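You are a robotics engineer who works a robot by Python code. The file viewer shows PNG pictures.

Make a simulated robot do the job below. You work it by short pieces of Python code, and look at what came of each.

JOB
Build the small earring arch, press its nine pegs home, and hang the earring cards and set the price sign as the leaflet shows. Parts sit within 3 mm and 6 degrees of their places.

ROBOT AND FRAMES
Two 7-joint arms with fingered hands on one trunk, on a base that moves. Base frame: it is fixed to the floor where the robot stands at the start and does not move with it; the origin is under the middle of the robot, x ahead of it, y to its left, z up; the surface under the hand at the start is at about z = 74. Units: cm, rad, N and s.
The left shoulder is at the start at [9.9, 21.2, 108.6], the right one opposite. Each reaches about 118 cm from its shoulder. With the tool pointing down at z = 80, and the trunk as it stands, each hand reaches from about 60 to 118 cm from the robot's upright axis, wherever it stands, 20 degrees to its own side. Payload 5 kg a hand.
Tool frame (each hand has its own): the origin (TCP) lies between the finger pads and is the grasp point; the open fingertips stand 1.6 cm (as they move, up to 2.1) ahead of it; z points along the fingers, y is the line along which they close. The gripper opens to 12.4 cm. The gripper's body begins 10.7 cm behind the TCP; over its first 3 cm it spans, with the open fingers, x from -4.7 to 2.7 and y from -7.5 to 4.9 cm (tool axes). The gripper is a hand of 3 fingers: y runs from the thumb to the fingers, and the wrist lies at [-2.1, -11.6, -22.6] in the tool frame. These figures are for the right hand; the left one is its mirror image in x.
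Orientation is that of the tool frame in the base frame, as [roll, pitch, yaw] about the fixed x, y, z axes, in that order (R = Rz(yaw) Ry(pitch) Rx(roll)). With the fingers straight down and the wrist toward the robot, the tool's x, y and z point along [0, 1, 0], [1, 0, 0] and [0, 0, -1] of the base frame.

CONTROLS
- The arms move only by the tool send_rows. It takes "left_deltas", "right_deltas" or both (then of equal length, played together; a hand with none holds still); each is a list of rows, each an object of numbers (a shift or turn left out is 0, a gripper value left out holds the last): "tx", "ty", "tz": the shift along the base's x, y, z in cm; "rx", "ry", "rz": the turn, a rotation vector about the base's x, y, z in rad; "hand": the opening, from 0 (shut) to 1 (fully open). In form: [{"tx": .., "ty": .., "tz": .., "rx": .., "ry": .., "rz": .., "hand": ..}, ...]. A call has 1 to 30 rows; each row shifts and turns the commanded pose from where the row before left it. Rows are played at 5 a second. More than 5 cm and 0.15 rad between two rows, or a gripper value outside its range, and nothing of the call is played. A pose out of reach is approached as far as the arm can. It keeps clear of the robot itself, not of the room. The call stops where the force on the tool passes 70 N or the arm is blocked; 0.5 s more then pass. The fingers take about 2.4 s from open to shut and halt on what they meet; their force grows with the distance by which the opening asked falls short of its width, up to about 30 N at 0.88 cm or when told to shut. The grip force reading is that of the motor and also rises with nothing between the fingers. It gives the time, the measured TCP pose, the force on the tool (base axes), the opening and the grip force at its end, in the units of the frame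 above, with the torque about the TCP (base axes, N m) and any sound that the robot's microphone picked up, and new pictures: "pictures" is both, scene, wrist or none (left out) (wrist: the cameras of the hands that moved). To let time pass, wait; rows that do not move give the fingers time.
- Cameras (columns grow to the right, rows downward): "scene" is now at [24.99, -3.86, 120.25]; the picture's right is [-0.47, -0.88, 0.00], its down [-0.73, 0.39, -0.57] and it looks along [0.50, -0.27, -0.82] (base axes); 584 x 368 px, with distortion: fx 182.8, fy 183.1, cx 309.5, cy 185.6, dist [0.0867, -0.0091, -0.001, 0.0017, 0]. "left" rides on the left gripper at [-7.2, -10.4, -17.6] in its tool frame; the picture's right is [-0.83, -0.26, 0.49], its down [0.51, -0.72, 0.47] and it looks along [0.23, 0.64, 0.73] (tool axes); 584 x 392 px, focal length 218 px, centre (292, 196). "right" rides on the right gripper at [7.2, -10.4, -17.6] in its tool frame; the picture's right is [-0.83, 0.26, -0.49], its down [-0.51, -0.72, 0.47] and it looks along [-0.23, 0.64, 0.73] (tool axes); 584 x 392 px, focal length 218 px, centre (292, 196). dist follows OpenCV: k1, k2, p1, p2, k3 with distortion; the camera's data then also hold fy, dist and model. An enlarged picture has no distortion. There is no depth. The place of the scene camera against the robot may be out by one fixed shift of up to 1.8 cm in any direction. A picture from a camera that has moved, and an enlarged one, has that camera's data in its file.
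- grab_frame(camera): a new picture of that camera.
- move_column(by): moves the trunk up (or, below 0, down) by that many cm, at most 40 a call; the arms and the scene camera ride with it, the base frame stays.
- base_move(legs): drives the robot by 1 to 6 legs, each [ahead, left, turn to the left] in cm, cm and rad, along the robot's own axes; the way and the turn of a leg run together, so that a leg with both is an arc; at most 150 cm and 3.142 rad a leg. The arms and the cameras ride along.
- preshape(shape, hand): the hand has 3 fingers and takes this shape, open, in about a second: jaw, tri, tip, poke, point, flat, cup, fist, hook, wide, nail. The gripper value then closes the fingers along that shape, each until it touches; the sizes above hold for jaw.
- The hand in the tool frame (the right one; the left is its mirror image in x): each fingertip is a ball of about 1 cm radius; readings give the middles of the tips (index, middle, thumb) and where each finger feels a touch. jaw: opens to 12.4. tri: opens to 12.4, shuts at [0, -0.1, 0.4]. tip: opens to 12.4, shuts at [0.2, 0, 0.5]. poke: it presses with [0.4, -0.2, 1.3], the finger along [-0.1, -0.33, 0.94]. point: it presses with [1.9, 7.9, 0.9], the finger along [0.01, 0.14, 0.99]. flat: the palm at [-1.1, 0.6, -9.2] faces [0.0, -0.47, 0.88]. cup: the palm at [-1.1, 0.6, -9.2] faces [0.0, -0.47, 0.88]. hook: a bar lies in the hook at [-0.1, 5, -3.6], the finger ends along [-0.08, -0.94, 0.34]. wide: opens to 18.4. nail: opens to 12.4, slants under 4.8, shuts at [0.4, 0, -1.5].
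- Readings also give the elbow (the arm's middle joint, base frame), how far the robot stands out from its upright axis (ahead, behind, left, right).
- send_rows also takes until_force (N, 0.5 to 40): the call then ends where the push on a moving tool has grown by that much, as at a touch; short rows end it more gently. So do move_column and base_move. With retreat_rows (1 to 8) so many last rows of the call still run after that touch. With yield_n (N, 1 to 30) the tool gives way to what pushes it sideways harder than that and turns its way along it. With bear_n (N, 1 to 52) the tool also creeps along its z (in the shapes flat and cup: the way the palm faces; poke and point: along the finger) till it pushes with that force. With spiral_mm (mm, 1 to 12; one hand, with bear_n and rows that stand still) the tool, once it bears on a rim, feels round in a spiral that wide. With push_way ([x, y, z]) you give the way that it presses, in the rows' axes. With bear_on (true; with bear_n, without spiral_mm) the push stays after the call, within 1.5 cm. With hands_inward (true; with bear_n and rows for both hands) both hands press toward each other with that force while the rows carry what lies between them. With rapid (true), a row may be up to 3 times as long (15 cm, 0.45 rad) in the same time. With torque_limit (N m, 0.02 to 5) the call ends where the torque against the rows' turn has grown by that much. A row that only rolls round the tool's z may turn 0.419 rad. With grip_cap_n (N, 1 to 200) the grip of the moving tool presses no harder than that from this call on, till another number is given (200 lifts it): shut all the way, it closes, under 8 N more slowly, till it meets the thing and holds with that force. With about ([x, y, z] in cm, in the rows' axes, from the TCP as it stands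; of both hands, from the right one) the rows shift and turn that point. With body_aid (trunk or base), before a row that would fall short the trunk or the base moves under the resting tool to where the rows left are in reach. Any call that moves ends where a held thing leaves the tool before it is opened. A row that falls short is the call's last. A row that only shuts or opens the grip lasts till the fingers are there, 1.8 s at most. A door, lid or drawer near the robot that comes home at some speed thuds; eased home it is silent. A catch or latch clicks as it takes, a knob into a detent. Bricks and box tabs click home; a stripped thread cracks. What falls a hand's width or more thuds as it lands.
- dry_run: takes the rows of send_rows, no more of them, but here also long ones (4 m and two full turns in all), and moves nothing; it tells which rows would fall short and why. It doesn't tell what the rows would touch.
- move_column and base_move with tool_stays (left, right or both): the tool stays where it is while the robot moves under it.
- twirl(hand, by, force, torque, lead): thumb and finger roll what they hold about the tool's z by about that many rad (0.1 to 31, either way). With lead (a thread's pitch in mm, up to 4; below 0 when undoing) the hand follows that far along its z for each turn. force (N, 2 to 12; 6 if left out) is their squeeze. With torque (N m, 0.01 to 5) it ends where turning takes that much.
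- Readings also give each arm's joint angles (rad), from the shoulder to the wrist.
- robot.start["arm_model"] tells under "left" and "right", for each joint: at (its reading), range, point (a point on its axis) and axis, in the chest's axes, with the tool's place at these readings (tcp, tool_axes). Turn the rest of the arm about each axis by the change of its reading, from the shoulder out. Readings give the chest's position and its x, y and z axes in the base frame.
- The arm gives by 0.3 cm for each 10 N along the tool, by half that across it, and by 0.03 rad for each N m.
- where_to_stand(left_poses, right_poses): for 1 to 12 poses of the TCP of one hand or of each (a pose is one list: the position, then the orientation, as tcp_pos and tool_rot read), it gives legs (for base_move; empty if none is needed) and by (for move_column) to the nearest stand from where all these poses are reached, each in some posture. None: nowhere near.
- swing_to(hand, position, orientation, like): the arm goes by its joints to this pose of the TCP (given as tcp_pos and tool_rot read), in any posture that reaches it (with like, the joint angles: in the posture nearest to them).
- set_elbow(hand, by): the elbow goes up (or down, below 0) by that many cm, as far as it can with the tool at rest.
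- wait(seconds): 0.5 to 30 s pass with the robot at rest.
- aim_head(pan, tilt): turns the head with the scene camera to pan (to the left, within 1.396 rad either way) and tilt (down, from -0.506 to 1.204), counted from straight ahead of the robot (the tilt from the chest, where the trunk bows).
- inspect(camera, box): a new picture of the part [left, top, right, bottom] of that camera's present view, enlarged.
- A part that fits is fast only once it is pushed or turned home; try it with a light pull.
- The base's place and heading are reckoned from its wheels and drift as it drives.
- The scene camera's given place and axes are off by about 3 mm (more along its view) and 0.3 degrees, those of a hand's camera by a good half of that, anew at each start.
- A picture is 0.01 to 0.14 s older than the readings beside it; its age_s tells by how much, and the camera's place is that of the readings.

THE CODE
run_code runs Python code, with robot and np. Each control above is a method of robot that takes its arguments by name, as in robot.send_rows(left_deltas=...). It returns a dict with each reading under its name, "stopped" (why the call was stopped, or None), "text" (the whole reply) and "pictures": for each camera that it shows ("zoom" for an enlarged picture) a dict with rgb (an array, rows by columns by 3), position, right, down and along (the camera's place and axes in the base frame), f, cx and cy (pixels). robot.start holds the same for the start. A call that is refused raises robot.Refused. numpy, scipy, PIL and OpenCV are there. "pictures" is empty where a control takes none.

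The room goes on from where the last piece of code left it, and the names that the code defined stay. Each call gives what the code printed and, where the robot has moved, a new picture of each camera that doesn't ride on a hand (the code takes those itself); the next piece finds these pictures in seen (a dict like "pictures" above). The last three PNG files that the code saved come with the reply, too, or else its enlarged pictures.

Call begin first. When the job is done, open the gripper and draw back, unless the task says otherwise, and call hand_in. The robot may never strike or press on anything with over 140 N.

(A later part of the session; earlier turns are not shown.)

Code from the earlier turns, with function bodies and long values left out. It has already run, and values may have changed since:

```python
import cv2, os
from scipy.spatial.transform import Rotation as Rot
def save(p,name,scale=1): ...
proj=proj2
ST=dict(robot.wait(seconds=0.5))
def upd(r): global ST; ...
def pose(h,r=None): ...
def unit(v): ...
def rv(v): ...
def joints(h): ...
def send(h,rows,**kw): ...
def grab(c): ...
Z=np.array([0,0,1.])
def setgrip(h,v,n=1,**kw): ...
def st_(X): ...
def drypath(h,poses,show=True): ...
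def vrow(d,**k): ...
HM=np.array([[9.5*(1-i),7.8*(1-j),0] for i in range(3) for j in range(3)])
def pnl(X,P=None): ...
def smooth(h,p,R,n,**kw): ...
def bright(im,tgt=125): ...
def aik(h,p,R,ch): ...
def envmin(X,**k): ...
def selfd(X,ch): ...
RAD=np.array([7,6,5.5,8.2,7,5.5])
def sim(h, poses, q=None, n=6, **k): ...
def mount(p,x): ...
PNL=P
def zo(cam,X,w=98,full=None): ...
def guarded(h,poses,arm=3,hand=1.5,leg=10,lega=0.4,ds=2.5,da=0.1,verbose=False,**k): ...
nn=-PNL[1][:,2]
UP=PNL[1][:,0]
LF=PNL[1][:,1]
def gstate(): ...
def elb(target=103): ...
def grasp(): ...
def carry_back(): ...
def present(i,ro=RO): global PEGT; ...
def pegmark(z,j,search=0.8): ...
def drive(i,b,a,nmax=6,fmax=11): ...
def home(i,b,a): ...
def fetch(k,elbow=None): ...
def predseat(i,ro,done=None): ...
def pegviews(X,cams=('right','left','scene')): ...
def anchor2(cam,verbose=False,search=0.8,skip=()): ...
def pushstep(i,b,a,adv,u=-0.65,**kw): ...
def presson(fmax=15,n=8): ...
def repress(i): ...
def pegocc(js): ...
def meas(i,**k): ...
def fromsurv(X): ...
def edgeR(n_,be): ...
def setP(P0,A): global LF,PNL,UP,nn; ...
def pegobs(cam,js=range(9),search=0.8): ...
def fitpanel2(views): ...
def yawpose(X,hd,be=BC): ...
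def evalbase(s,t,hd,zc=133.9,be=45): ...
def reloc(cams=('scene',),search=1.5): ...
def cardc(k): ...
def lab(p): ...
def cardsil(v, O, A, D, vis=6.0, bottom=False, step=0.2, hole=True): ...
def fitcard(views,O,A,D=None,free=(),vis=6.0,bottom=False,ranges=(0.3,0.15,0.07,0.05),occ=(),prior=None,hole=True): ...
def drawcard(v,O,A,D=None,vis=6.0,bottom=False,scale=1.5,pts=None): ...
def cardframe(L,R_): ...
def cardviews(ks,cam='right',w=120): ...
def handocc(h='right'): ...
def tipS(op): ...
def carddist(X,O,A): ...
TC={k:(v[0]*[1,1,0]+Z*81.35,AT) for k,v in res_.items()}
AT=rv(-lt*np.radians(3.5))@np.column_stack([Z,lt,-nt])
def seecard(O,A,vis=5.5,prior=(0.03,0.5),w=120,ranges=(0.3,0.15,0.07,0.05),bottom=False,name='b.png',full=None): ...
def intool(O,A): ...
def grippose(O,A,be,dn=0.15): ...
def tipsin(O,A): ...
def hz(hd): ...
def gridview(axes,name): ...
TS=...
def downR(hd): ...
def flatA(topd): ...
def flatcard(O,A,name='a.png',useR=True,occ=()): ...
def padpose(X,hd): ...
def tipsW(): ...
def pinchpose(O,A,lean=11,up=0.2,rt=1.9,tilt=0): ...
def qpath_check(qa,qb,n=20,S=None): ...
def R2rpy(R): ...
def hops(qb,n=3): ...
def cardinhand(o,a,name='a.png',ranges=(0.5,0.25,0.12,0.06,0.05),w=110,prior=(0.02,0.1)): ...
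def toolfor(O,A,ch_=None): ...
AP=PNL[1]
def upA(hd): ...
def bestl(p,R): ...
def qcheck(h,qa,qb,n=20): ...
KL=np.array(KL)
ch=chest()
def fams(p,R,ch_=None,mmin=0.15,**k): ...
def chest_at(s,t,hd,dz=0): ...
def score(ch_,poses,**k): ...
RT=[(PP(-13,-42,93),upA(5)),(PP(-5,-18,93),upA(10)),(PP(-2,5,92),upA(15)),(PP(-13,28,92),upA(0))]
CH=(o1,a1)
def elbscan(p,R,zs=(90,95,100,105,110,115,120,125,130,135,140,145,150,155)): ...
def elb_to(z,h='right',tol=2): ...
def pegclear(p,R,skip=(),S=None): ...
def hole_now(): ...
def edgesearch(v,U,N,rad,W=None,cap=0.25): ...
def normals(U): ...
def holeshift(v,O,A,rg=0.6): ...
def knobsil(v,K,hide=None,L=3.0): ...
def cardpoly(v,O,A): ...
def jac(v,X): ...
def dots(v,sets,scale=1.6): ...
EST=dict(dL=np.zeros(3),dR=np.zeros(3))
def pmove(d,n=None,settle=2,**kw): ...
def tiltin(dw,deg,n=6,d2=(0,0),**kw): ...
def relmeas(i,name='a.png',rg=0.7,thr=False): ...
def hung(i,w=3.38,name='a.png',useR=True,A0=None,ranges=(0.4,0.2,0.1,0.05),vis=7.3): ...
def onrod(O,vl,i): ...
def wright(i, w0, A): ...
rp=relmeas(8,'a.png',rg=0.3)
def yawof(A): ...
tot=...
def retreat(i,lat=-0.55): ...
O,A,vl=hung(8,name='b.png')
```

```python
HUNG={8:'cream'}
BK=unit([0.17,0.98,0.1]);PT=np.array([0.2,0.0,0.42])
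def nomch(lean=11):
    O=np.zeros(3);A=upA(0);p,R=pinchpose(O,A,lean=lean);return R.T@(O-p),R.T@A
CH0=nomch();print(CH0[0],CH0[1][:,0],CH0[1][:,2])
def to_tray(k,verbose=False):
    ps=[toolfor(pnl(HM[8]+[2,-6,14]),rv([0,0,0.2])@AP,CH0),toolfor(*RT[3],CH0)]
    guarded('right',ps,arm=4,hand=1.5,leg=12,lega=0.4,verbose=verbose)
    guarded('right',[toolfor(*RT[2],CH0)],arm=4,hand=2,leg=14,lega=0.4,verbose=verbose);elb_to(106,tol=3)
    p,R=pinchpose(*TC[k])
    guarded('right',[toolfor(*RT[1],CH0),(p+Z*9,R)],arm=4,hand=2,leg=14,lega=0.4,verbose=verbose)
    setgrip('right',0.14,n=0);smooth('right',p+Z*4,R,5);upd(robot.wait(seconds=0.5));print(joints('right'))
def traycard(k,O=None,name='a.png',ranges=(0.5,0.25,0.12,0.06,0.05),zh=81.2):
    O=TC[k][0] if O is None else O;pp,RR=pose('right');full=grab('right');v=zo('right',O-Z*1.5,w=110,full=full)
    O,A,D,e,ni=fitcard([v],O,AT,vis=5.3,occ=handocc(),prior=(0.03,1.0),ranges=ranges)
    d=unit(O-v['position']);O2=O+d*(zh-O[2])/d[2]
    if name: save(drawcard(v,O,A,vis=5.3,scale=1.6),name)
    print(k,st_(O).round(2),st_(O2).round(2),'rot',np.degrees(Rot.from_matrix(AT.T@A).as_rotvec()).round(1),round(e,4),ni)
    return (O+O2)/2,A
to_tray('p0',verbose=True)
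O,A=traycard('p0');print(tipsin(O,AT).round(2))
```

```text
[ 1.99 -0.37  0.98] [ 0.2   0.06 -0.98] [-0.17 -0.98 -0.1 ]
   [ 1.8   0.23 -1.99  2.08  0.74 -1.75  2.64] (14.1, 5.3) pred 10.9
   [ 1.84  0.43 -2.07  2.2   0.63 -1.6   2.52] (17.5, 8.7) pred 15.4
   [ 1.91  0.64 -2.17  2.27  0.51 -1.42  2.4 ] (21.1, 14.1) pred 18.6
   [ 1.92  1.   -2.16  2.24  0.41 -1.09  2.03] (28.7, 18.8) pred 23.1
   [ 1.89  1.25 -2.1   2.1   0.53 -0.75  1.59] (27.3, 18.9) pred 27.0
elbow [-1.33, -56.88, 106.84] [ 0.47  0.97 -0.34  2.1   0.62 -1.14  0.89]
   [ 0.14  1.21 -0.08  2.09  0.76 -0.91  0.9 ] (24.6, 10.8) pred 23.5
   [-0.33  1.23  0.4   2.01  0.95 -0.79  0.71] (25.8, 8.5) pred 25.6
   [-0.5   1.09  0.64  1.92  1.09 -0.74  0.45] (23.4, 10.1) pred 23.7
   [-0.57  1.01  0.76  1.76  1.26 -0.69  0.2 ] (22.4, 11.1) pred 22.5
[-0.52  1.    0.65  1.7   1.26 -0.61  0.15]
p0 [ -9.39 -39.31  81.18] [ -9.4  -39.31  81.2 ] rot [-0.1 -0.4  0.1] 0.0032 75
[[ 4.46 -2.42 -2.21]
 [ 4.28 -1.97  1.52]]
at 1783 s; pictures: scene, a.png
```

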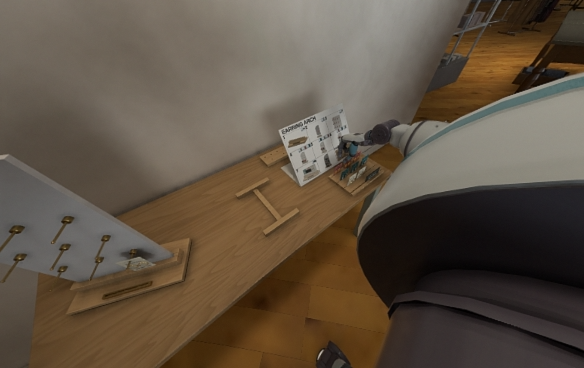

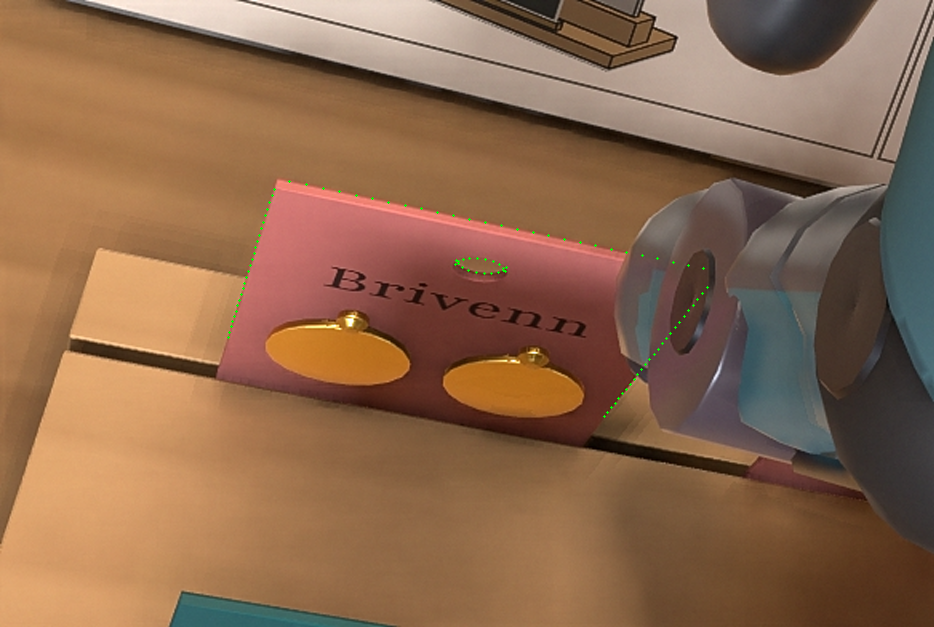

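```python
def seqclear(i,ch_,roll=0):
    o=[]
    for w_,tl,up in ((9,0,0),(7,0,0),(5,0,0),(4.4,11,0),(3.28,17,0)):
        A_=rv(-LF*np.radians(tl))@rv(nn*np.radians(roll))@AP;p,R=toolfor(pnl(HM[i]+[0,0,w_]),A_,ch_);o.append(pegclear(p,R,skip=(i,))[0])
    o.append(pegclear(p+PNL[1]@[3.1,-0.2,0],R,skip=(i,))[0]);o.append(pegclear(p,R)[1])
    return o
for ln in (5,7,8,9,10,11,13): print(ln,seqclear(7,nomch(ln)))
```

```text
5 [0.76, 0.75, 0.44, 0.7, 0.71, 0.61, 0.23]
7 [1.06, 1.02, 0.73, 0.99, 0.97, 0.77, 0.2]
8 [0.94, 0.83, 0.75, 0.86, 0.85, 0.71, 0.18]
9 [0.76, 0.64, 0.62, 0.74, 0.72, 0.59, 0.17]
10 [0.58, 0.44, 0.44, 0.6, 0.59, 0.48, 0.15]
11 [0.4, 0.25, 0.25, 0.41, 0.4, 0.38, 0.13]
13 [0.05, -0.13, -0.13, 0.04, 0.03, 0.17, 0.1]
at 1783 s; pictures: none, as the robot has not moved
```

```python
LEAN=7.5;CH0=nomch(LEAN)
def lowerpinch(k,O):
    p,R=pinchpose(O,AT,lean=LEAN,up=0.15,rt=1.9)
    smooth('right',p+AT[:,0]*2.6,R,4);smooth('right',p,R,5);upd(robot.wait(seconds=0.5))
    O,A=traycard(k,O,ranges=(0.35,0.2,0.1,0.05));T_=tipsin(O,AT);print(T_.round(2).tolist())
    return O,T_.mean(0)
O,T_=lowerpinch('p0',O)
```

```text
p0 [ -9.46 -39.4   81.14] [ -9.5  -39.38  81.2 ] rot [-0.2 -0.3  0.2] 0.0026 72
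[[0.2, -2.15, -1.85], [0.0, -1.73, 1.88]]
at 1786 s; pictures: scene, a.png
```

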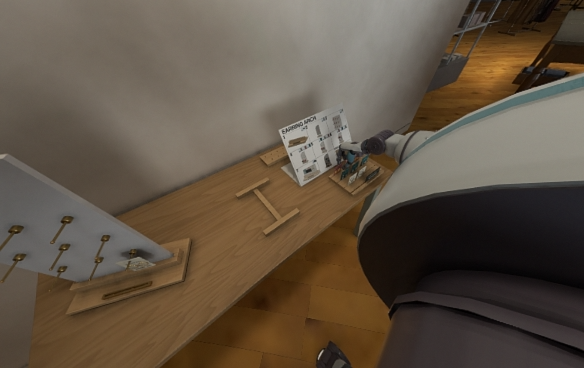

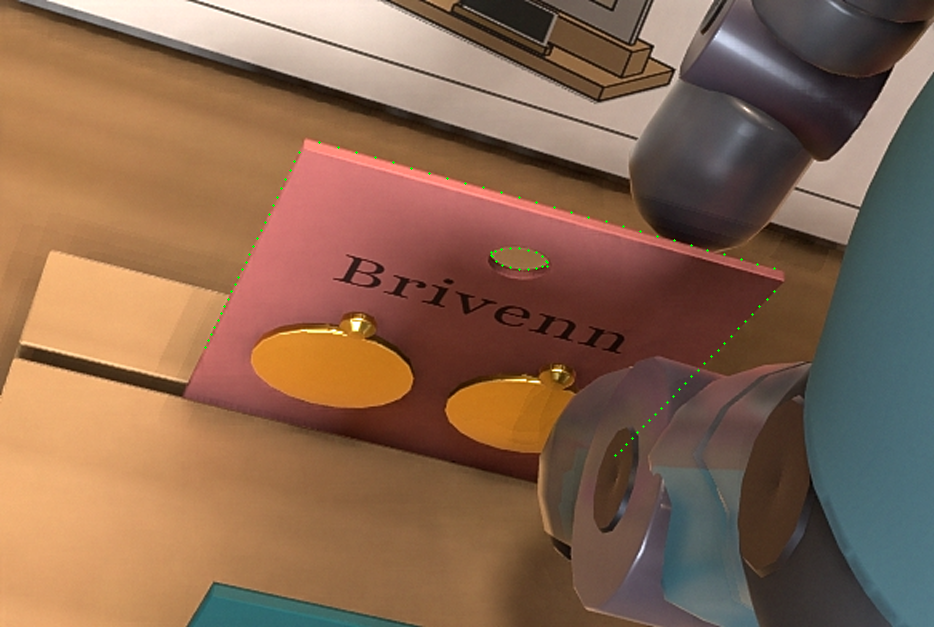

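```python
def pinchlift(O,T_,name='a.png'):
    global CH
    d=np.array([0.12,-1.92,0.0])-T_
    if np.linalg.norm(d)>0.15: send('right',[vrow(AT@d),{}])
    r=send('right',[{'hand':0.0},{},{}],grip_cap_n=12);gstate()
    if not ST.get('right_touch'): raise RuntimeError('no touch')
    o0,a0=intool(O,AT)
    r=send('right',[vrow(AT[:,0]*0.4)]*4+[vrow(AT[:,0]*0.8)]*2,until_force=6);gstate()
    if r['stopped']: raise RuntimeError('lift')
    pp,RR=pose('right');smooth('right',pp+Z*8,RR,6);upd(robot.wait(seconds=0.5));gstate()
    o1,a1,e,ni,v=cardinhand(o0,a0,name=name,ranges=(0.4,0.25,0.12,0.06,0.05),prior=(0.03,0.3))
    print(o1,a1[:,0].round(3),a1[:,2].round(3),round(e,4),ni,'| nominal',o0);CH=(o1,a1)
pinchlift(O,T_)
print(seqclear(7,CH))
```

```text
op 0.0 gf 12.4 [[0.39, -0.13, 0.38], None, [0.19, -0.23, 0.41]] [0.49, 0.47, 0.55] [-0.01, -1.01, 0.25] [1.19, -0.7, 0.23] z 81.55
  op 0.0 gf 5.4 [[0.33, -0.29, 0.41], None, [0.18, -0.36, 0.43]] [0.5, 0.38, 0.52] [-0.02, -1.15, 0.36] None z 84.83
  op 0.0 gf 5.7 [[0.29, -0.3, 0.38], None, [0.18, -0.42, 0.37]] [0.43, 0.43, 0.48] [-0.02, -1.15, 0.36] [-0.12, 0.06, -0.26] z 92.94
[ 1.89 -0.36  1.48] [ 0.14  0.01 -0.99] [-0.13 -0.99 -0.03] 0.0043 56 | nominal [ 2.05 -0.51  0.64]
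[0.95, 0.95, 0.5, 0.92, 0.83, 0.5, -0.21]
at 1792 s; pictures: scene, a.png
```

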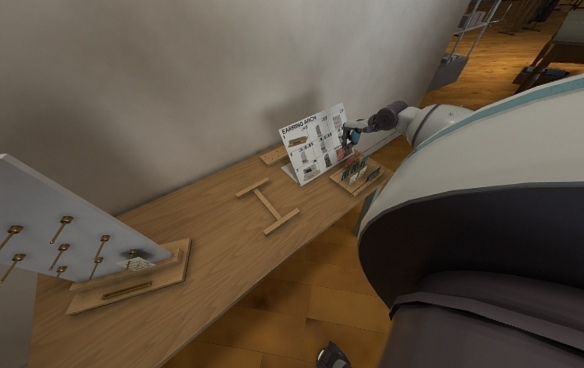

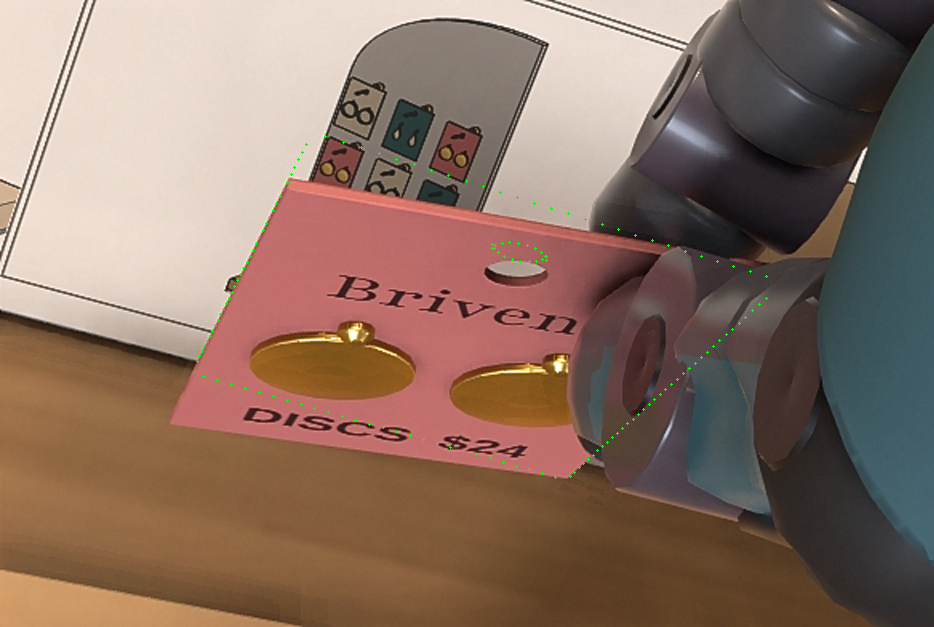

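```python
def inhand(name='a.png',guess=None):
    global CH
    pp,RR=pose('right');F=np.array(ST['right_fingertips']);b=unit(F[0]-F[2]);m=(F[0]+F[2])/2
    up=unit(CH0[1][:,0]-b*(CH0[1][:,0]@b));a=np.column_stack([up,np.cross(-b,up),-b]);o=m+a@[-0.12,1.92,0]
    full=grab('right');v=zo('right',pp+RR@(o-a[:,0]*2.2),w=110,full=full)
    occ=[(pp+RR@x[:3],x[3]+0.15) for x in TS[14:20]];best=None
    inits=[(o,a)]+[(o+a@d,a@rv(w)) for d,w in [((0,0,0.15),(0.07,0,0)),((0,0,-0.15),(-0.07,0,0)),((0,0,0),(0,0.07,0)),((0,0,0),(0,-0.07,0))]]+([guess] if guess else [])
    for o_,a_ in inits:
        f=fitcard([v],pp+RR@o_,RR@a_,vis=7.3,bottom=True,occ=occ,prior=(0.03,0.15),ranges=(0.3,0.15,0.07,0.05))
        if best is None or f[4]>best[4]: best=f
    O,A,D,e,ni=best;o1,a1=RR.T@(O-pp),RR.T@A
    # slide along the ray to the plane the fingertips give, half weight
    d=RR.T@unit(O-v['position']);t=((m-o1)@a1[:,2])/(d@a1[:,2]);o1=o1+d*t*0.4
    if name: save(drawcard(v,O,A,vis=7.3,bottom=True,scale=1.6),name)
    print('inhand',o1.round(2),a1[:,0].round(2),a1[:,2].round(2),round(e,4),ni,'slide %.2f'%t,'pinch',(a1.T@(m-o1)).round(2),'gf',ST['right_grip_force']);CH=(o1,a1)
inhand()
upd(robot.wait(seconds=6));gstate();inhand(guess=CH)
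```

```text
inhand [ 2.07 -0.92  0.79] [ 0.15  0.02 -0.99] [-0.26 -0.96 -0.06] 0.0032 108 slide 0.13 pinch [ 0.11 -1.98 -0.03] gf 5.7
  op 0.0 gf 5.3 [[0.32, -0.27, 0.4], None, [0.22, -0.41, 0.45]] [0.43, 0.43, 0.48] [-0.02, -1.15, 0.36] [0.04, 0.04, -0.13] z 92.73
inhand [ 1.95 -0.9   0.58] [ 0.14  0.02 -0.99] [-0.26 -0.96 -0.06] 0.003 108 slide 0.23 pinch [-0.08 -1.83 -0.06] gf 5.3
at 1798 s; pictures: scene, a.png
```

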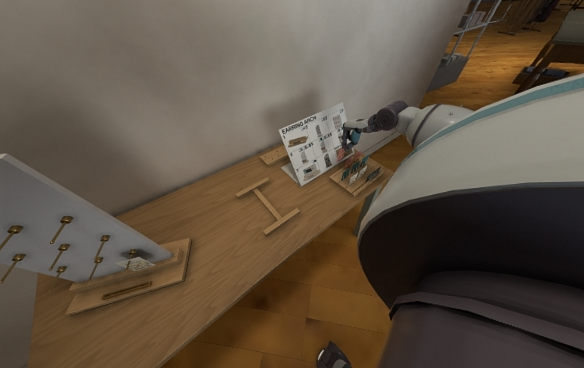

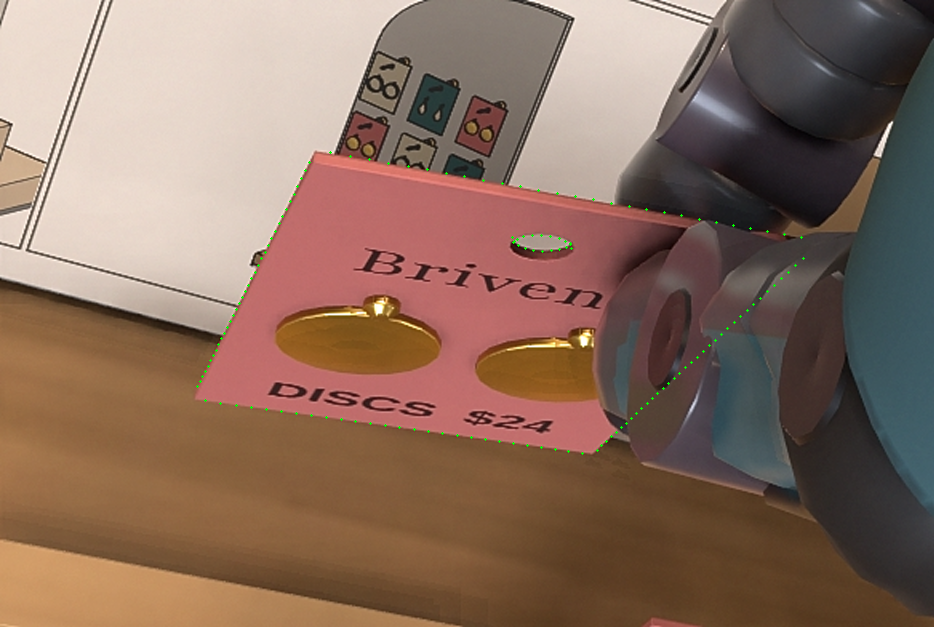

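```python
def cardA(tl=0,roll=0,yaw=0): return rv(-LF*np.radians(tl))@rv(UP*np.radians(yaw))@rv(nn*np.radians(roll))@AP
def seqclear(i,ch_,roll=0,yaw=0,tl2=20):
    o=[]
    for w_,tl in ((9,0),(7,0),(5.1,0),(4.4,11),(3.28,tl2)):
        p,R=toolfor(pnl(HM[i]+[0,0,w_]),cardA(tl,roll,yaw),ch_);o.append(pegclear(p,R,skip=(i,))[0])
        if w_==5.1: pc=pegclear(p,R)[1]
    o.append(pegclear(p+PNL[1]@[3.1,-0.2,0],R,skip=(i,))[0]);o+=[pc,pegclear(p,R)[1]]
    return o
for yaw in (0,5):
    for roll in (-3,0,3,5): print(yaw,roll,seqclear(7,CH,roll,yaw))
print('        ',' '.join('%4d'%z for z in range(90,156,5)))
for yaw in (0,5):
    for w_,tl in ((12,0),(6,0),(3.3,20)): print(yaw,'%4.1f'%w_,'%2d'%tl,elbscan(*toolfor(pnl(HM[7]+[0,0,w_]),cardA(tl,0,yaw))))
```

```text
0 -3 [1.02, 1.02, 0.68, 0.86, 0.97, 0.68, -0.01, 0.07]
0 0 [0.4, 0.4, 0.13, 0.58, 0.6, 0.31, -0.01, -0.03]
0 3 [-0.19, -0.2, -0.34, -0.04, -0.01, -0.03, -0.01, -0.12]
0 5 [-0.57, -0.58, -0.58, -0.45, -0.41, -0.22, -0.01, -0.19]
5 -3 [0.83, 0.83, 0.38, 0.47, 0.68, 0.45, -0.21, -0.34]
5 0 [0.68, 0.68, 0.23, 0.71, 0.78, 0.51, -0.26, -0.45]
5 3 [0.09, 0.09, -0.36, 0.27, 0.34, 0.16, -0.31, -0.56]
5 5 [-0.28, -0.28, -0.73, -0.13, -0.05, -0.05, -0.34, -0.64]
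           90   95  100  105  110  115  120  125  130  135  140  145  150  155
0 12.0  0  --  0.08  --   --  0.01 0.08 0.18 0.27 0.34 0.32 0.25 0.13  --   -- 
0  6.0  0  --  0.13 0.02 0.02 0.07 0.13 0.23 0.31 0.41 0.38 0.30 0.19  --   -- 
0  3.3 20  --  0.21 0.07  --   --  0.03 0.09 0.18 0.26 0.26 0.15  --   --   -- 
5 12.0  0  --  0.11  --   --  0.04 0.12 0.20 0.31 0.37 0.34 0.26 0.17 0.01  -- 
5  6.0  0  --  0.16 0.06 0.07 0.11 0.18 0.25 0.36 0.43 0.41 0.34 0.17  --   -- 
5  3.3 20 0.15 0.24 0.10 0.04 0.03 0.07 0.12 0.20 0.30 0.28 0.19  --   --   --
at 1798 s; pictures: none, as the robot has not moved
```

```python
print(ST['right_fingertips'])
def to_stand(i,ez=None,verbose=False,roll=0,yaw=0,tl=0):
    ez=ez or pnl(HM[i])[2]+40
    guarded('right',[toolfor(*RT[1]),toolfor(*RT[2])],arm=4,hand=2,leg=14,lega=0.4,verbose=verbose);elb_to(min(ez,138),tol=3)
    up=HM[i][0]-HM[8][0]
    guarded('right',[toolfor(RT[3][0]+Z*up,RT[3][1])],arm=4,hand=2,leg=14,lega=0.4,verbose=verbose);elb_to(ez,tol=3)
    guarded('right',[toolfor(pnl([HM[i][0],-11,14]),cardA(0,roll,10))],arm=4,hand=1.5,leg=10,lega=0.3,verbose=verbose);elb_to(ez,tol=3)
    guarded('right',[toolfor(pnl(HM[i]+[0,0,12.5]),cardA(tl,roll,yaw))],arm=3,hand=1.0,leg=10,lega=0.3,verbose=verbose);elb_to(ez,tol=3);gstate()
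to_stand(7,verbose=True,roll=-3,tl=4)
def drawTS(v,S=None,off=0,scale=2):
    S=TS if S is None else S;pp,RR=pose('right');im=cv2.resize(bright(v['rgb'],115),None,fx=scale,fy=scale,interpolation=cv2.INTER_CUBIC)
    for j,x in enumerate(S):
        X=pp+RR@x[:3]+off;u=proj(v,X)[0]*scale;r_=x[3]*v['f']/((X-v['position'])@v['along'])*scale
        if abs(u).max()<3000: cv2.circle(im,(int(u[0]),int(u[1])),int(r_),(0,255,0) if j<7 else (255,255,0) if j<14 else (255,0,0),1)
    return im
EST['dL']=np.zeros(3);EST['dR']=np.zeros(3)
rp=relmeas(7,'a.png',rg=0.9)
pp,RR=pose('right');x,fl_=anchor2('left');vl=mount(zo('left',pp+RR@[0,2,-5],w=190,full=fl_),x);save(drawTS(vl,off=EST['dL']),'b.png')
```

```text
[[0.43, 0.43, 0.48], [-1.37, -0.32, -6.99], [-0.02, -1.15, 0.36]]
   [-0.47  1.09  0.62  1.95  0.96 -0.82  0.56] (24.7, 10.6) pred 24.4
   [-0.28  1.31  0.33  2.04  0.84 -0.88  0.9 ] (26.5, 7.9) pred 25.1
   [ 0.29  1.2  -0.22  2.09  0.69 -1.06  1.  ] (25.3, 10.4) pred 25.6
   [ 0.55  0.96 -0.42  2.1   0.56 -1.27  0.97] (22.1, 18.3) pred 22.2
elbow [9.56, -61.62, 130.25] [ 1.72  1.23 -1.89  2.09  0.59 -0.92  1.55]
   [ 1.68  1.   -1.86  2.22  0.51 -1.27  1.89] (26.4, 18.4) pred 26.2
   [ 1.62  0.7  -1.81  2.22  0.56 -1.61  2.16] (18.4, 13.3) pred 18.5
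elbow [29.6, -42.91, 130.91] [ 1.83  0.65 -2.03  2.22  0.63 -1.51  2.31]
   [ 1.76  0.39 -1.96  2.09  0.74 -1.7   2.46] (13.8, 7.1) pred 13.7
   [ 1.69  0.17 -1.89  1.89  0.83 -1.83  2.55] (9.3, 3.6) pred 9.4
elbow [36.04, -18.77, 130.5] [ 1.83  0.12 -2.02  1.9   0.94 -1.72  2.64]
   [ 1.81  0.02 -2.    1.71  0.99 -1.74  2.64] (6.8, 3.1) pred 6.6
   [ 1.71 -0.06 -1.89  1.51  0.91 -1.84  2.57] (5.1, 2.9) pred 5.8
elbow [34.35, -8.0, 129.96] [ 1.81 -0.1  -2.01  1.51  1.04 -1.74  2.64]
  op 0.0 gf 5.3 [[0.21, -0.4, 0.42], None, [0.13, -0.42, 0.42]] [0.44, 0.29, 0.43] [-0.02, -1.18, 0.27] None z 90.49
rel(up,left,gap) [-0.13 -0.1   6.14] res 0.009 L 0.43/0.34 R 0.42/0.33 K 0.47/0.40 full [-0.01  0.06 -0.04]
at 1820 s; pictures: scene, a.png, b.png
```

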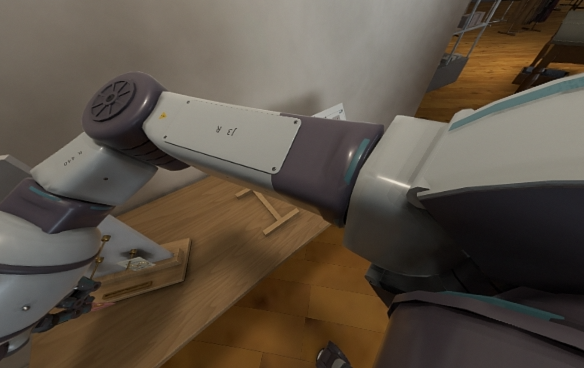

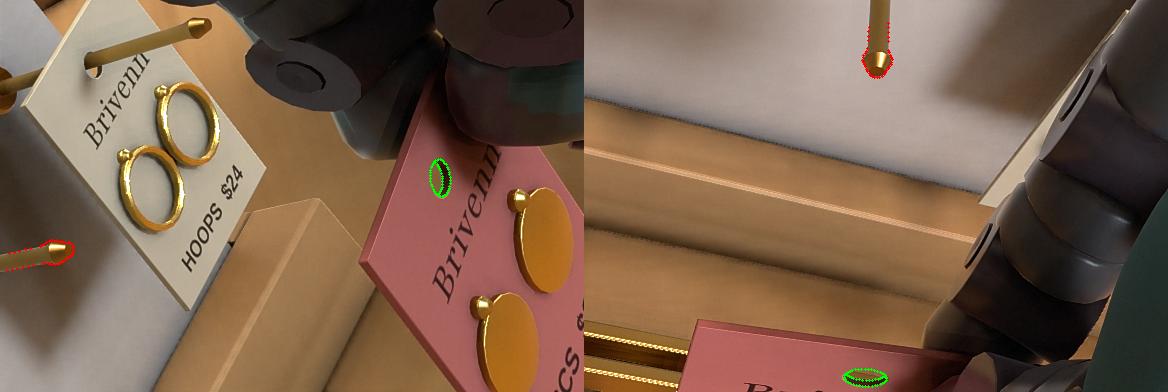

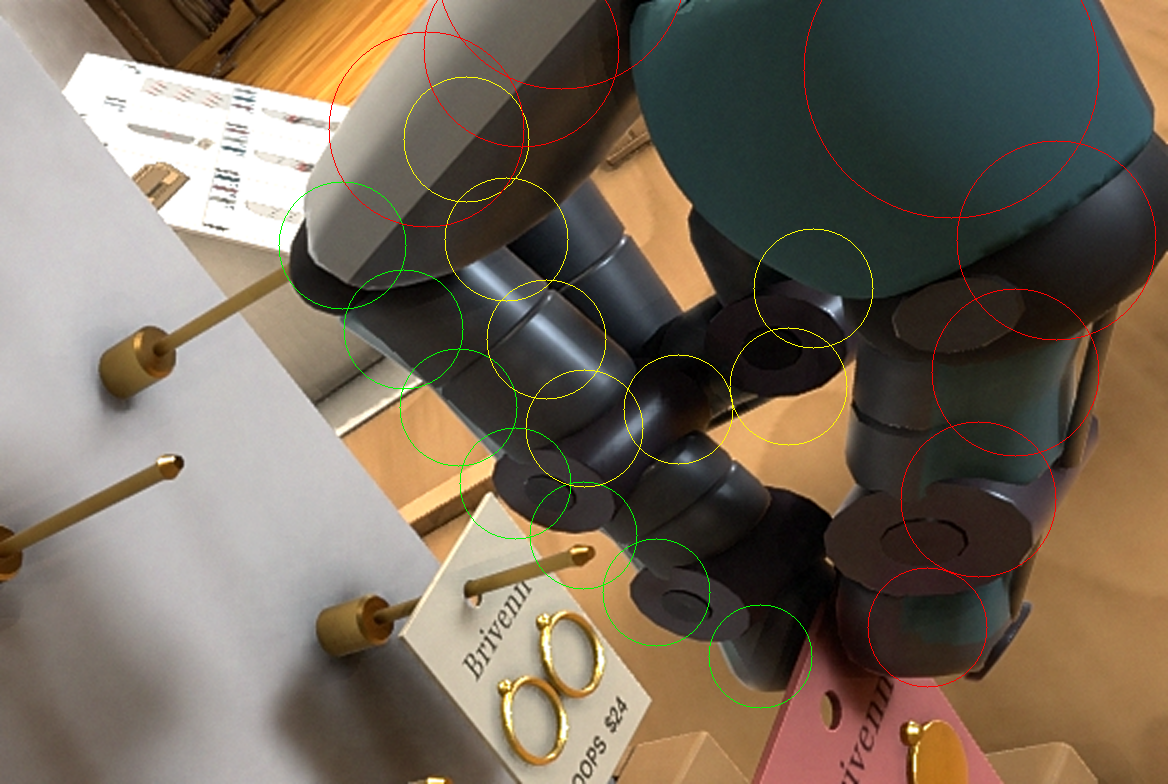

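```python
def bestmg(p,R):
    Q,mg,X=aik('right',p,R,ch);m=(Q[:,5]<0)&(Q[:,2]<0.5)&(X[:,1,2]>115)
    cl=np.minimum((envmin(X,pegs=False)-RAD).min(1),(selfd(X[:,1:],ch)-RAD[1:]).min(1)+2);m&=cl>2
    j=np.where(m)[0][mg[m].argmax()];return round(float(mg[j]),2),int(X[j,1,2])
for yaw in (0,-4,-8):
    for tl in (20,24,28):
        for roll in (-3,):
            p,R=toolfor(pnl(HM[7]+[0,0,3.38-0.325*np.sin(np.radians(tl))]),cardA(tl,roll,yaw))
            print(yaw,tl,roll,pegclear(p,R,skip=(7,)),pegclear(p+PNL[1]@[3.1,-0.2,0],R,skip=(7,)),bestmg(p,R),bestmg(p+PNL[1]@[3.1,-0.2,0],R))
```

```text
0 20 -3 (0.97, 0.06) (0.68, 0.06) (0.25, 132) (0.26, 135)
0 24 -3 (0.97, 0.39) (0.83, 0.39) (0.22, 131) (0.22, 134)
0 28 -3 (0.98, 0.74) (0.86, 0.74) (0.19, 131) (0.19, 134)
-4 20 -3 (0.79, 0.4) (0.64, 0.4) (0.24, 131) (0.23, 134)
-4 24 -3 (0.8, 0.73) (0.72, 0.73) (0.2, 131) (0.2, 134)
-4 28 -3 (0.82, 0.99) (0.72, 0.99) (0.17, 130) (0.17, 134)
-8 20 -3 (0.66, 0.76) (0.48, 0.76) (0.21, 131) (0.21, 134)
-8 24 -3 (0.68, 0.99) (0.49, 0.99) (0.19, 131) (0.19, 134)
-8 28 -3 (0.63, 1.13) (0.48, 1.13) (0.15, 131) (0.15, 134)
at 1820 s; pictures: none, as the robot has not moved
```

```python
def orient(At,n=3):
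    O,A=hole_now();pp,RR=pose('right');w=Rot.from_matrix(At@A.T).as_rotvec()/n
    return send('right',[dict(rx=w[0],ry=w[1],rz=w[2])]*n+[{}],about=(O-pp).tolist())
def chk(r):
    if r['stopped']: gstate();raise RuntimeError('stopped')
orient(cardA(6,-3,-2))
chk(pmove(np.array([0,0,4.0])-rp));rp=relmeas(7,None,rg=0.45);im1=EST['im']
chk(pmove(np.array([0,0,1.3])-rp,until_force=2.5));rp=relmeas(7,None,rg=0.45);save(np.vstack([im1,EST['im']]),'a.png');gstate();print(joints('right'))
pp,RR=pose('right');print(pegclear(pp+EST['dL'],RR,skip=(7,)))
x,fl_=anchor2('left');vl=mount(zo('left',pp+RR@[0,2,-6],w=190,full=fl_),x);save(bright(vl['rgb']),'b.png',2)
fr=grab('right');save(bright(fr['rgb']),'c.png',2)
```

```text
rel(up,left,gap) [0.04 0.11 3.91] res 0.005 L 0.41/0.32 R 0.41/0.32 K 0.46/0.42 full [-0.05  0.1  -0.08]
rel(up,left,gap) [-0.01  0.04  1.42] res 0.014 L 0.44/0.36 R 0.42/0.32 K 0.45/0.39 full [-0.08  0.01 -0.03]
  op 0.0 gf 5.7 [[0.2, -0.3, 0.49], None, [0.23, -0.39, 0.36]] [0.39, 0.41, 0.5] [-0.02, -1.18, 0.27] [-0.27, -0.03, 0.02] z 90.83
[ 1.62 -0.01 -1.78  1.46  0.76 -1.9   2.47]
(1.01, 3.26)
at 1825 s; pictures: scene, a.png, b.png, c.png
```

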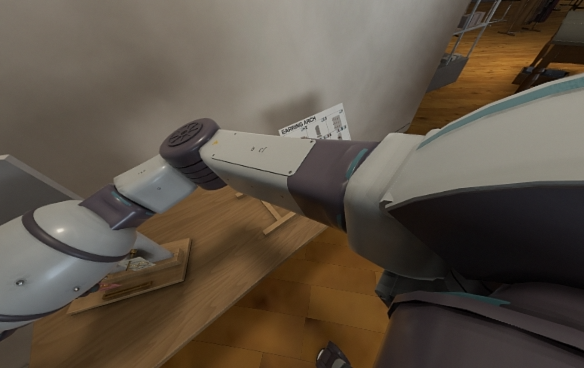

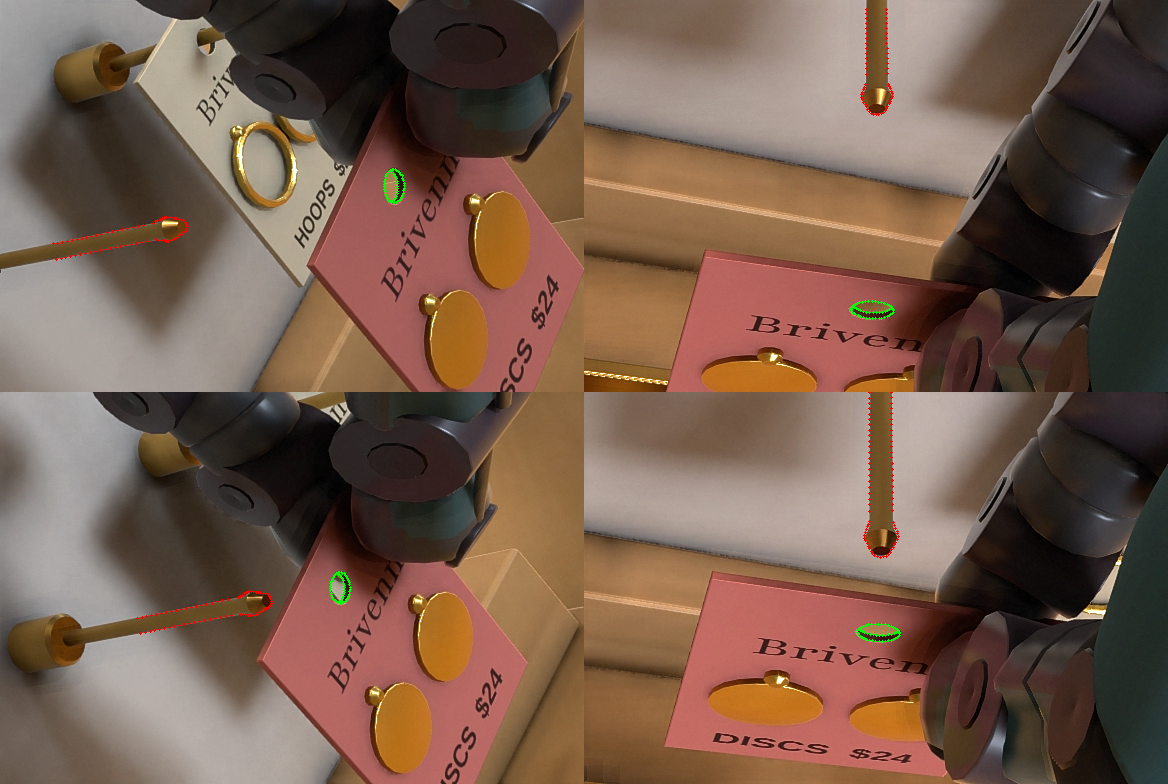

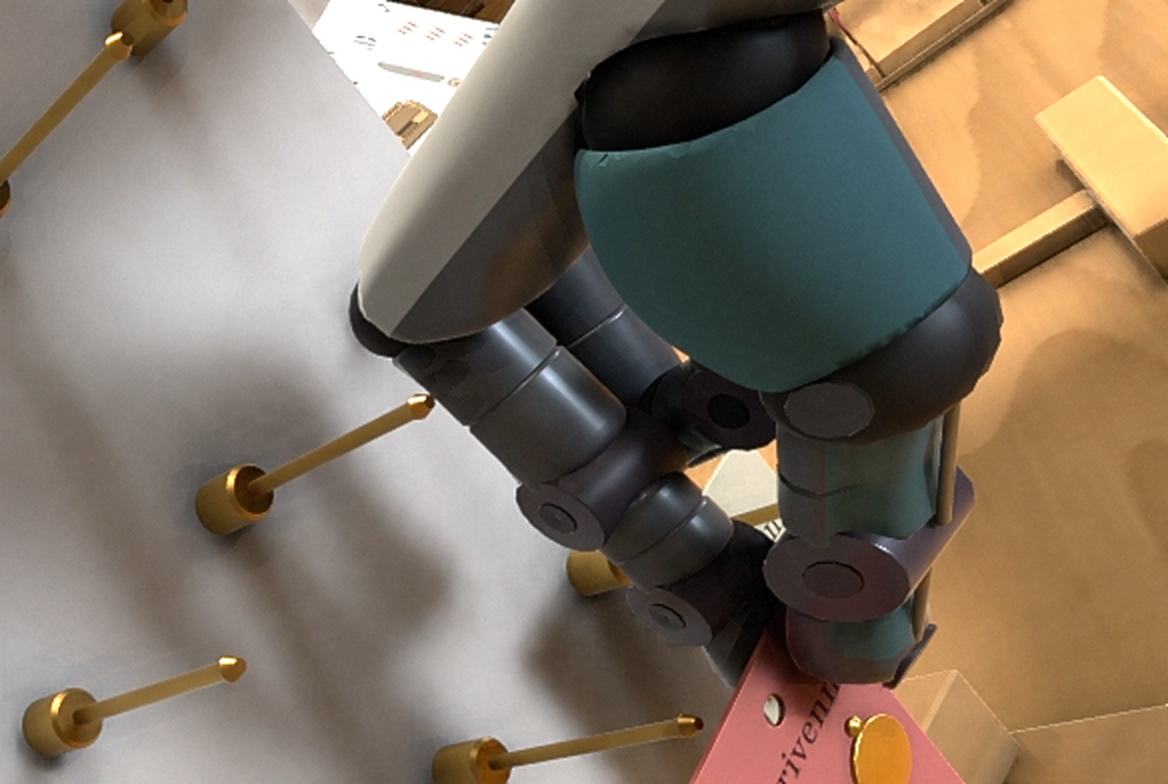

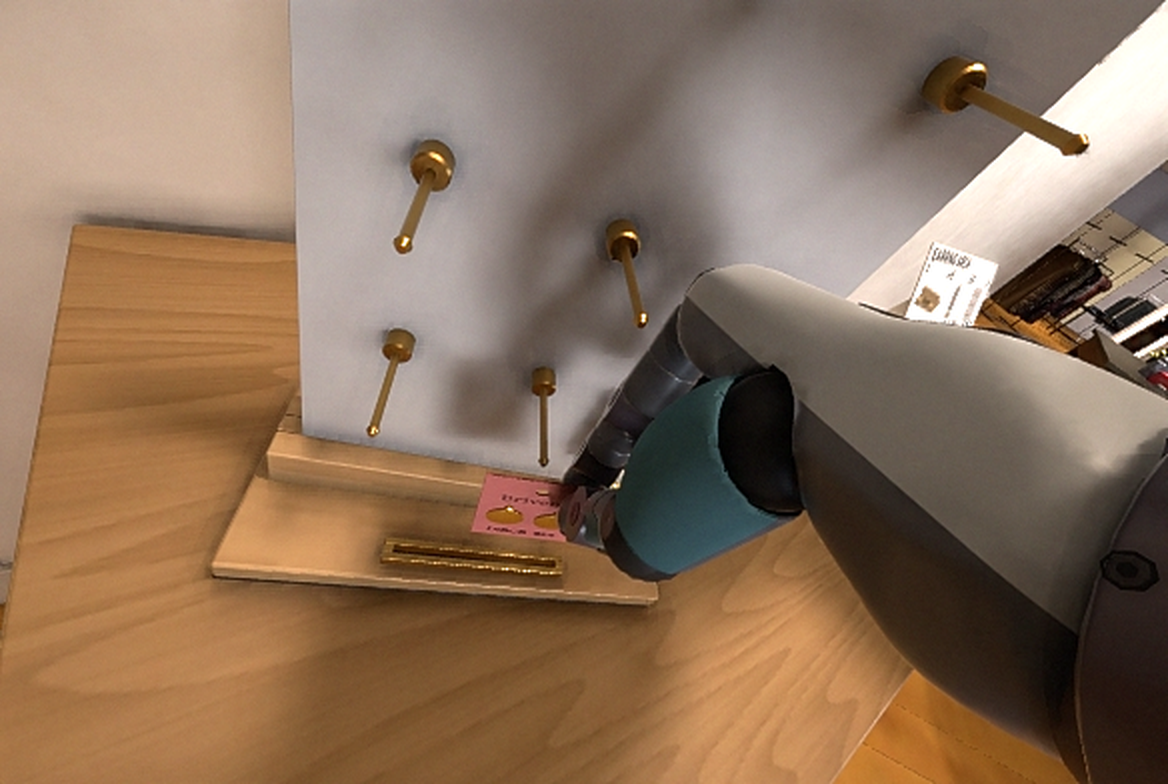

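```python
def thread(i,rp,ez):
    ims=[]
    elb_to(ez,tol=2);rp=relmeas(i,None,rg=0.45)
    for gap in (0.9,0.4):
        chk(pmove(np.array([0,0,gap])-rp,until_force=2.5));rp=relmeas(i,None,rg=0.35);ims.append(EST['im'])
    k=0
    while np.hypot(rp[0],rp[1])>0.09 and k<3:
        chk(pmove(np.array([0,0,0.35])-rp,until_force=2.5));rp=relmeas(i,None,rg=0.3);k+=1
    chk(pmove(np.array([0,0,-0.1])-rp,n=3,until_force=2.5));rp=relmeas(i,None,rg=0.3);ims[0]=EST['im']
    if np.hypot(rp[0],rp[1])>0.16: save(np.vstack(ims),'a.png');raise RuntimeError('off')
    chk(pmove([0.03-rp[0]*0.7,-rp[1]*0.7,-0.9-rp[2]],n=6,until_force=3));gstate();rp=relmeas(i,None,rg=0.35);ims[1]=EST['im']
    save(np.vstack(ims),'a.png');print(joints('right'));return rp
rp=thread(7,rp,134)
```

```text
elbow [34.9, -8.16, 132.69] [ 1.87 -0.11 -2.1   1.46  1.11 -1.66  2.65]
rel(up,left,gap) [-0.07 -0.01  1.38] res 0.009 L 0.43/0.34 R 0.41/0.32 K 0.45/0.40 full [-0.05 -0.03  0.01]
rel(up,left,gap) [0.07 0.1  0.88] res 0.012 L 0.41/0.31 R 0.40/0.30 K 0.45/0.40 full [ 0.05  0.07 -0.03]
rel(up,left,gap) [ 0.07 -0.03  0.35] res 0.000 L 0.42/0.30 R 0.42/0.32 K 0.49/0.47 lat [ 0.08  0.07 -0.02]
rel(up,left,gap) [-0.03 -0.03 -0.08] res 0.000 L 0.46/0.36 R 0.44/0.38 K 0.50/0.49 lat [ 0.1   0.08 -0.02]
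  op 0.0 gf 5.9 [[0.23, -0.16, 0.35], None, [0.15, -0.34, 0.35]] [0.46, 0.5, 0.49] [0.03, -1.06, 0.32] [0.14, 0.37, 0.02] z 90.73
rel(up,left,gap) [ 0.02 -0.02 -0.88] res 0.004 L 0.36/0.30 R 0.37/0.32 K 0.42/0.33 full [0.1  0.03 0.01]
[ 1.75 -0.02 -1.94  1.45  0.92 -1.77  2.53]
at 1832 s; pictures: scene, a.png
```

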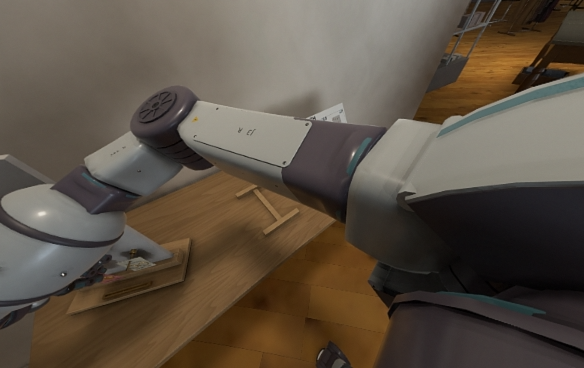

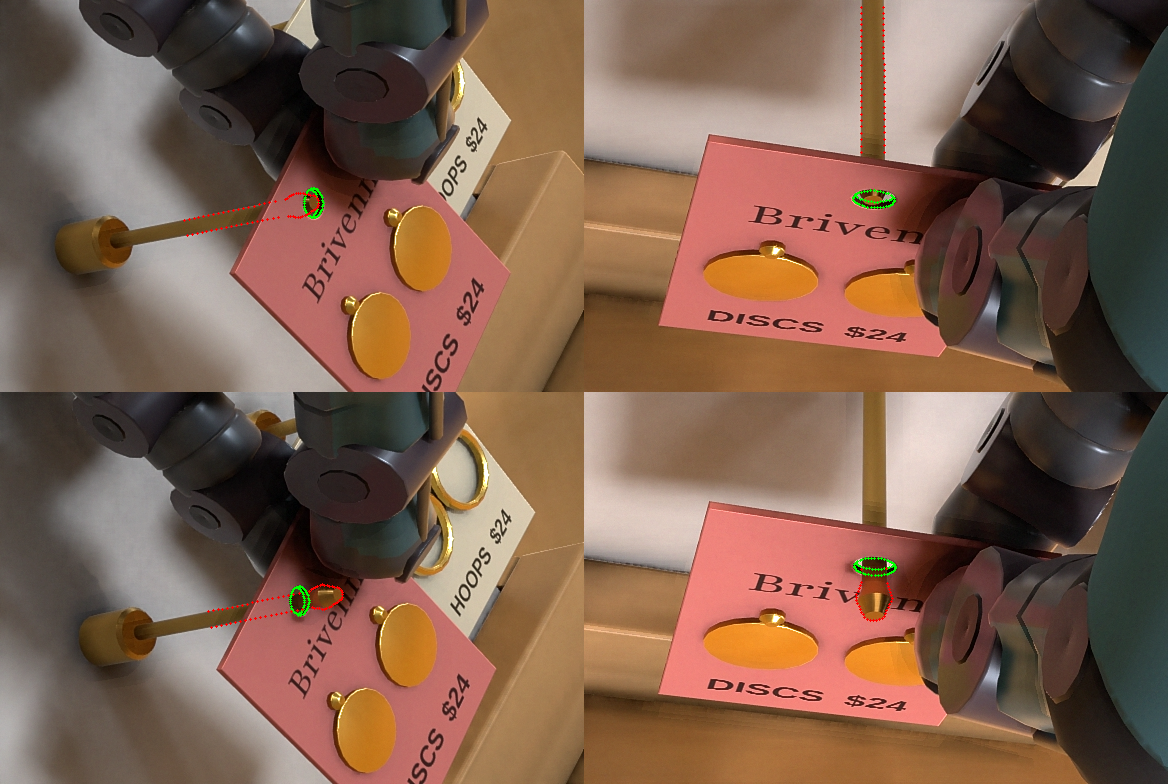

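```python
def seat(i,rp,ez,t0=6,t1=24):
    dt=(t1-t0)/2;wt=3.38-0.325*np.sin(np.radians(t1))-0.03
    chk(tiltin(-1.55-rp[2],dt,n=6,d2=(-rp[0],-rp[1]),until_force=2.5));elb_to(ez,tol=1.5);rp=relmeas(i,None,rg=0.35);im=EST['im']
    chk(tiltin(-2.25-rp[2],dt,n=6,d2=(-0.02-rp[0],-rp[1]),until_force=2.5));print(joints('right'));elb_to(ez,tol=1.5);rp=relmeas(i,None,rg=0.35)
    for k in range(3):
        chk(pmove(np.array([-0.08,0,wt-6.05])-rp,n=3,until_force=2.5));rp=relmeas(i,None,rg=0.3)
        if abs(rp[2]+6.05-wt)<0.07: break
    save(np.vstack([im,EST['im']]),'a.png');gstate();pp,RR=pose('right');print(joints('right'),pegclear(pp+EST['dL'],RR,skip=(i,)),'w',rp[2]+6.05,wt);return rp
rp=seat(7,rp,132)
```

```text
elbow [34.62, -7.26, 131.4] [ 1.85 -0.13 -2.14  1.43  1.   -1.74  2.67]
rel(up,left,gap) [-0.03 -0.09 -1.81] res 0.028 L 0.36/0.30 R 0.36/0.31 K 0.34/0.33 full [-0.02 -0.06  0.04]
[ 1.73 -0.12 -2.07  1.4   0.77 -1.92  2.63]
elbow [33.79, -3.82, 131.87] [ 1.86 -0.21 -2.24  1.4   0.98 -1.79  2.75]
rel(up,left,gap) [-0.03 -0.01 -2.18] res 0.001 L 0.34/0.30 R 0.34/0.28 K 0.37/0.35 full [0.03 0.01 0.01]
rel(up,left,gap) [-0.15  0.04 -2.72] res 0.002 L 0.38/0.31 R 0.33/0.27 K 0.41/0.35 full [ 0.05  0.09 -0.06]
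rel(up,left,gap) [ 0.01 -0.06 -2.96] res 0.020 L 0.38/0.33 R 0.34/0.30 K 0.39/0.34 full [ 0.13 -0.06  0.15]
rel(up,left,gap) [ 0.06  0.11 -2.79] res 0.030 L 0.37/0.34 R 0.32/0.28 K 0.41/0.34 full [ 0.16  0.13 -0.04]
  op 0.0 gf 5.0 [[0.33, -0.04, 0.42], None, [0.22, -0.13, 0.37]] [0.38, 0.6, 0.55] [0.05, -1.06, 0.27] [0.17, 0.22, 0.24] z 90.94
[ 1.71 -0.1  -2.04  1.4   0.72 -1.93  2.6 ] (1.0, 0.57) w 3.256589427410538 3.217810591000365
at 1842 s; pictures: scene, a.png
```

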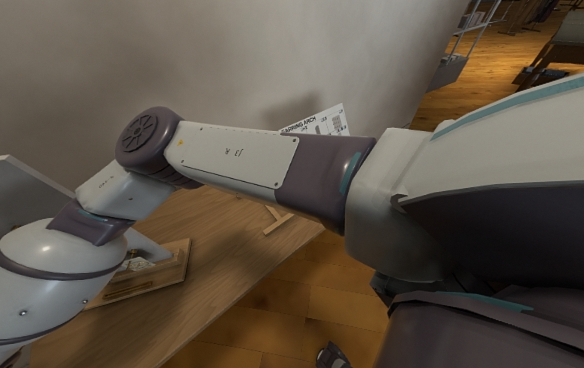

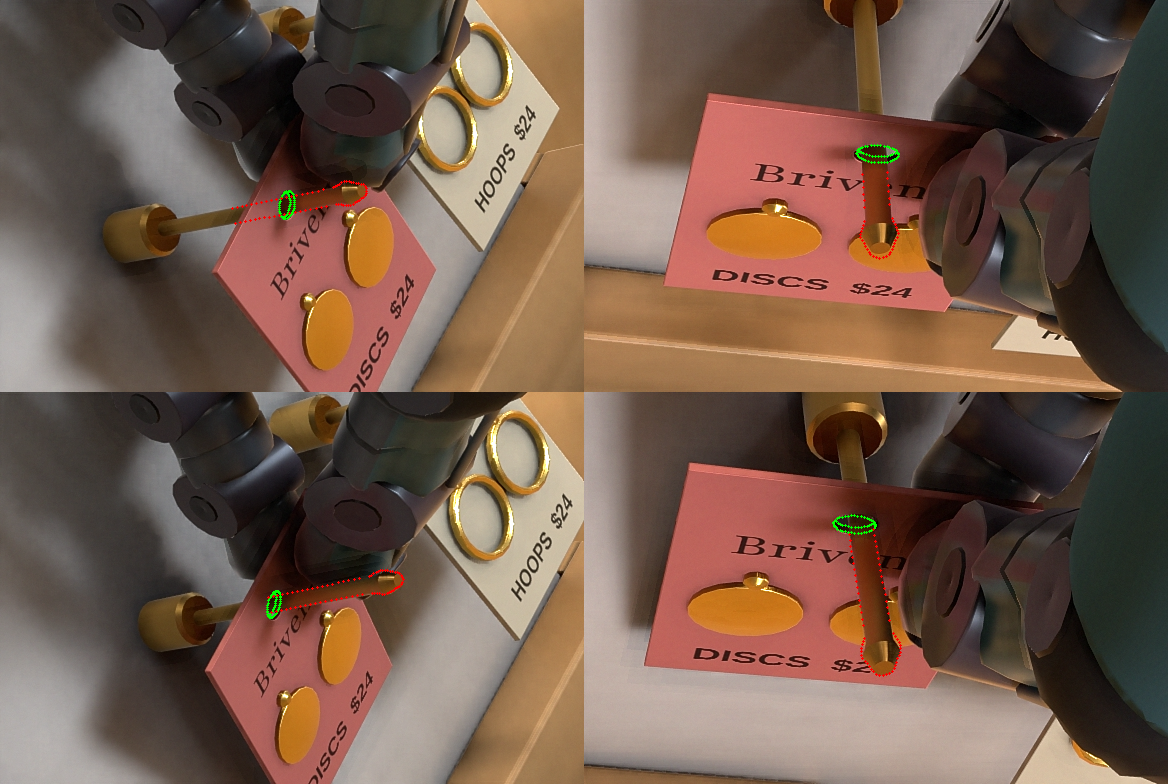

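```python
def release(i,sh=0.2):
    r=send('right',[{'hand':0.11},vrow(-nn*sh),{}]);gstate();r=upd(robot.wait(seconds=2.5))
    O,A,vl=hung(i,name='b.png');q=onrod(O,vl,i);print('on rod',q.round(2),'yaw %.1f'%yawof(A),'tips',tipsin(KL[i]+PNL[1]@(q-[0,0,6.05])-EST['dL'],A).round(2).tolist());return q,A
q,A=release(7)
```

```text
op 1.38 gf 0.1 None [0.35, 1.73, 0.42] [0.02, -1.78, 0.42] None z 90.91
card 7 up -0.27 left -0.03 w 3.37 yaw 1.8 pitch 1.0 roll 1.6 0.0072 104
on rod [-0.2   0.05  3.45] yaw 1.8 tips [[1.08, -2.31, -1.63], [-0.48, -1.43, 1.41]]
at 1846 s; pictures: scene, b.png
```

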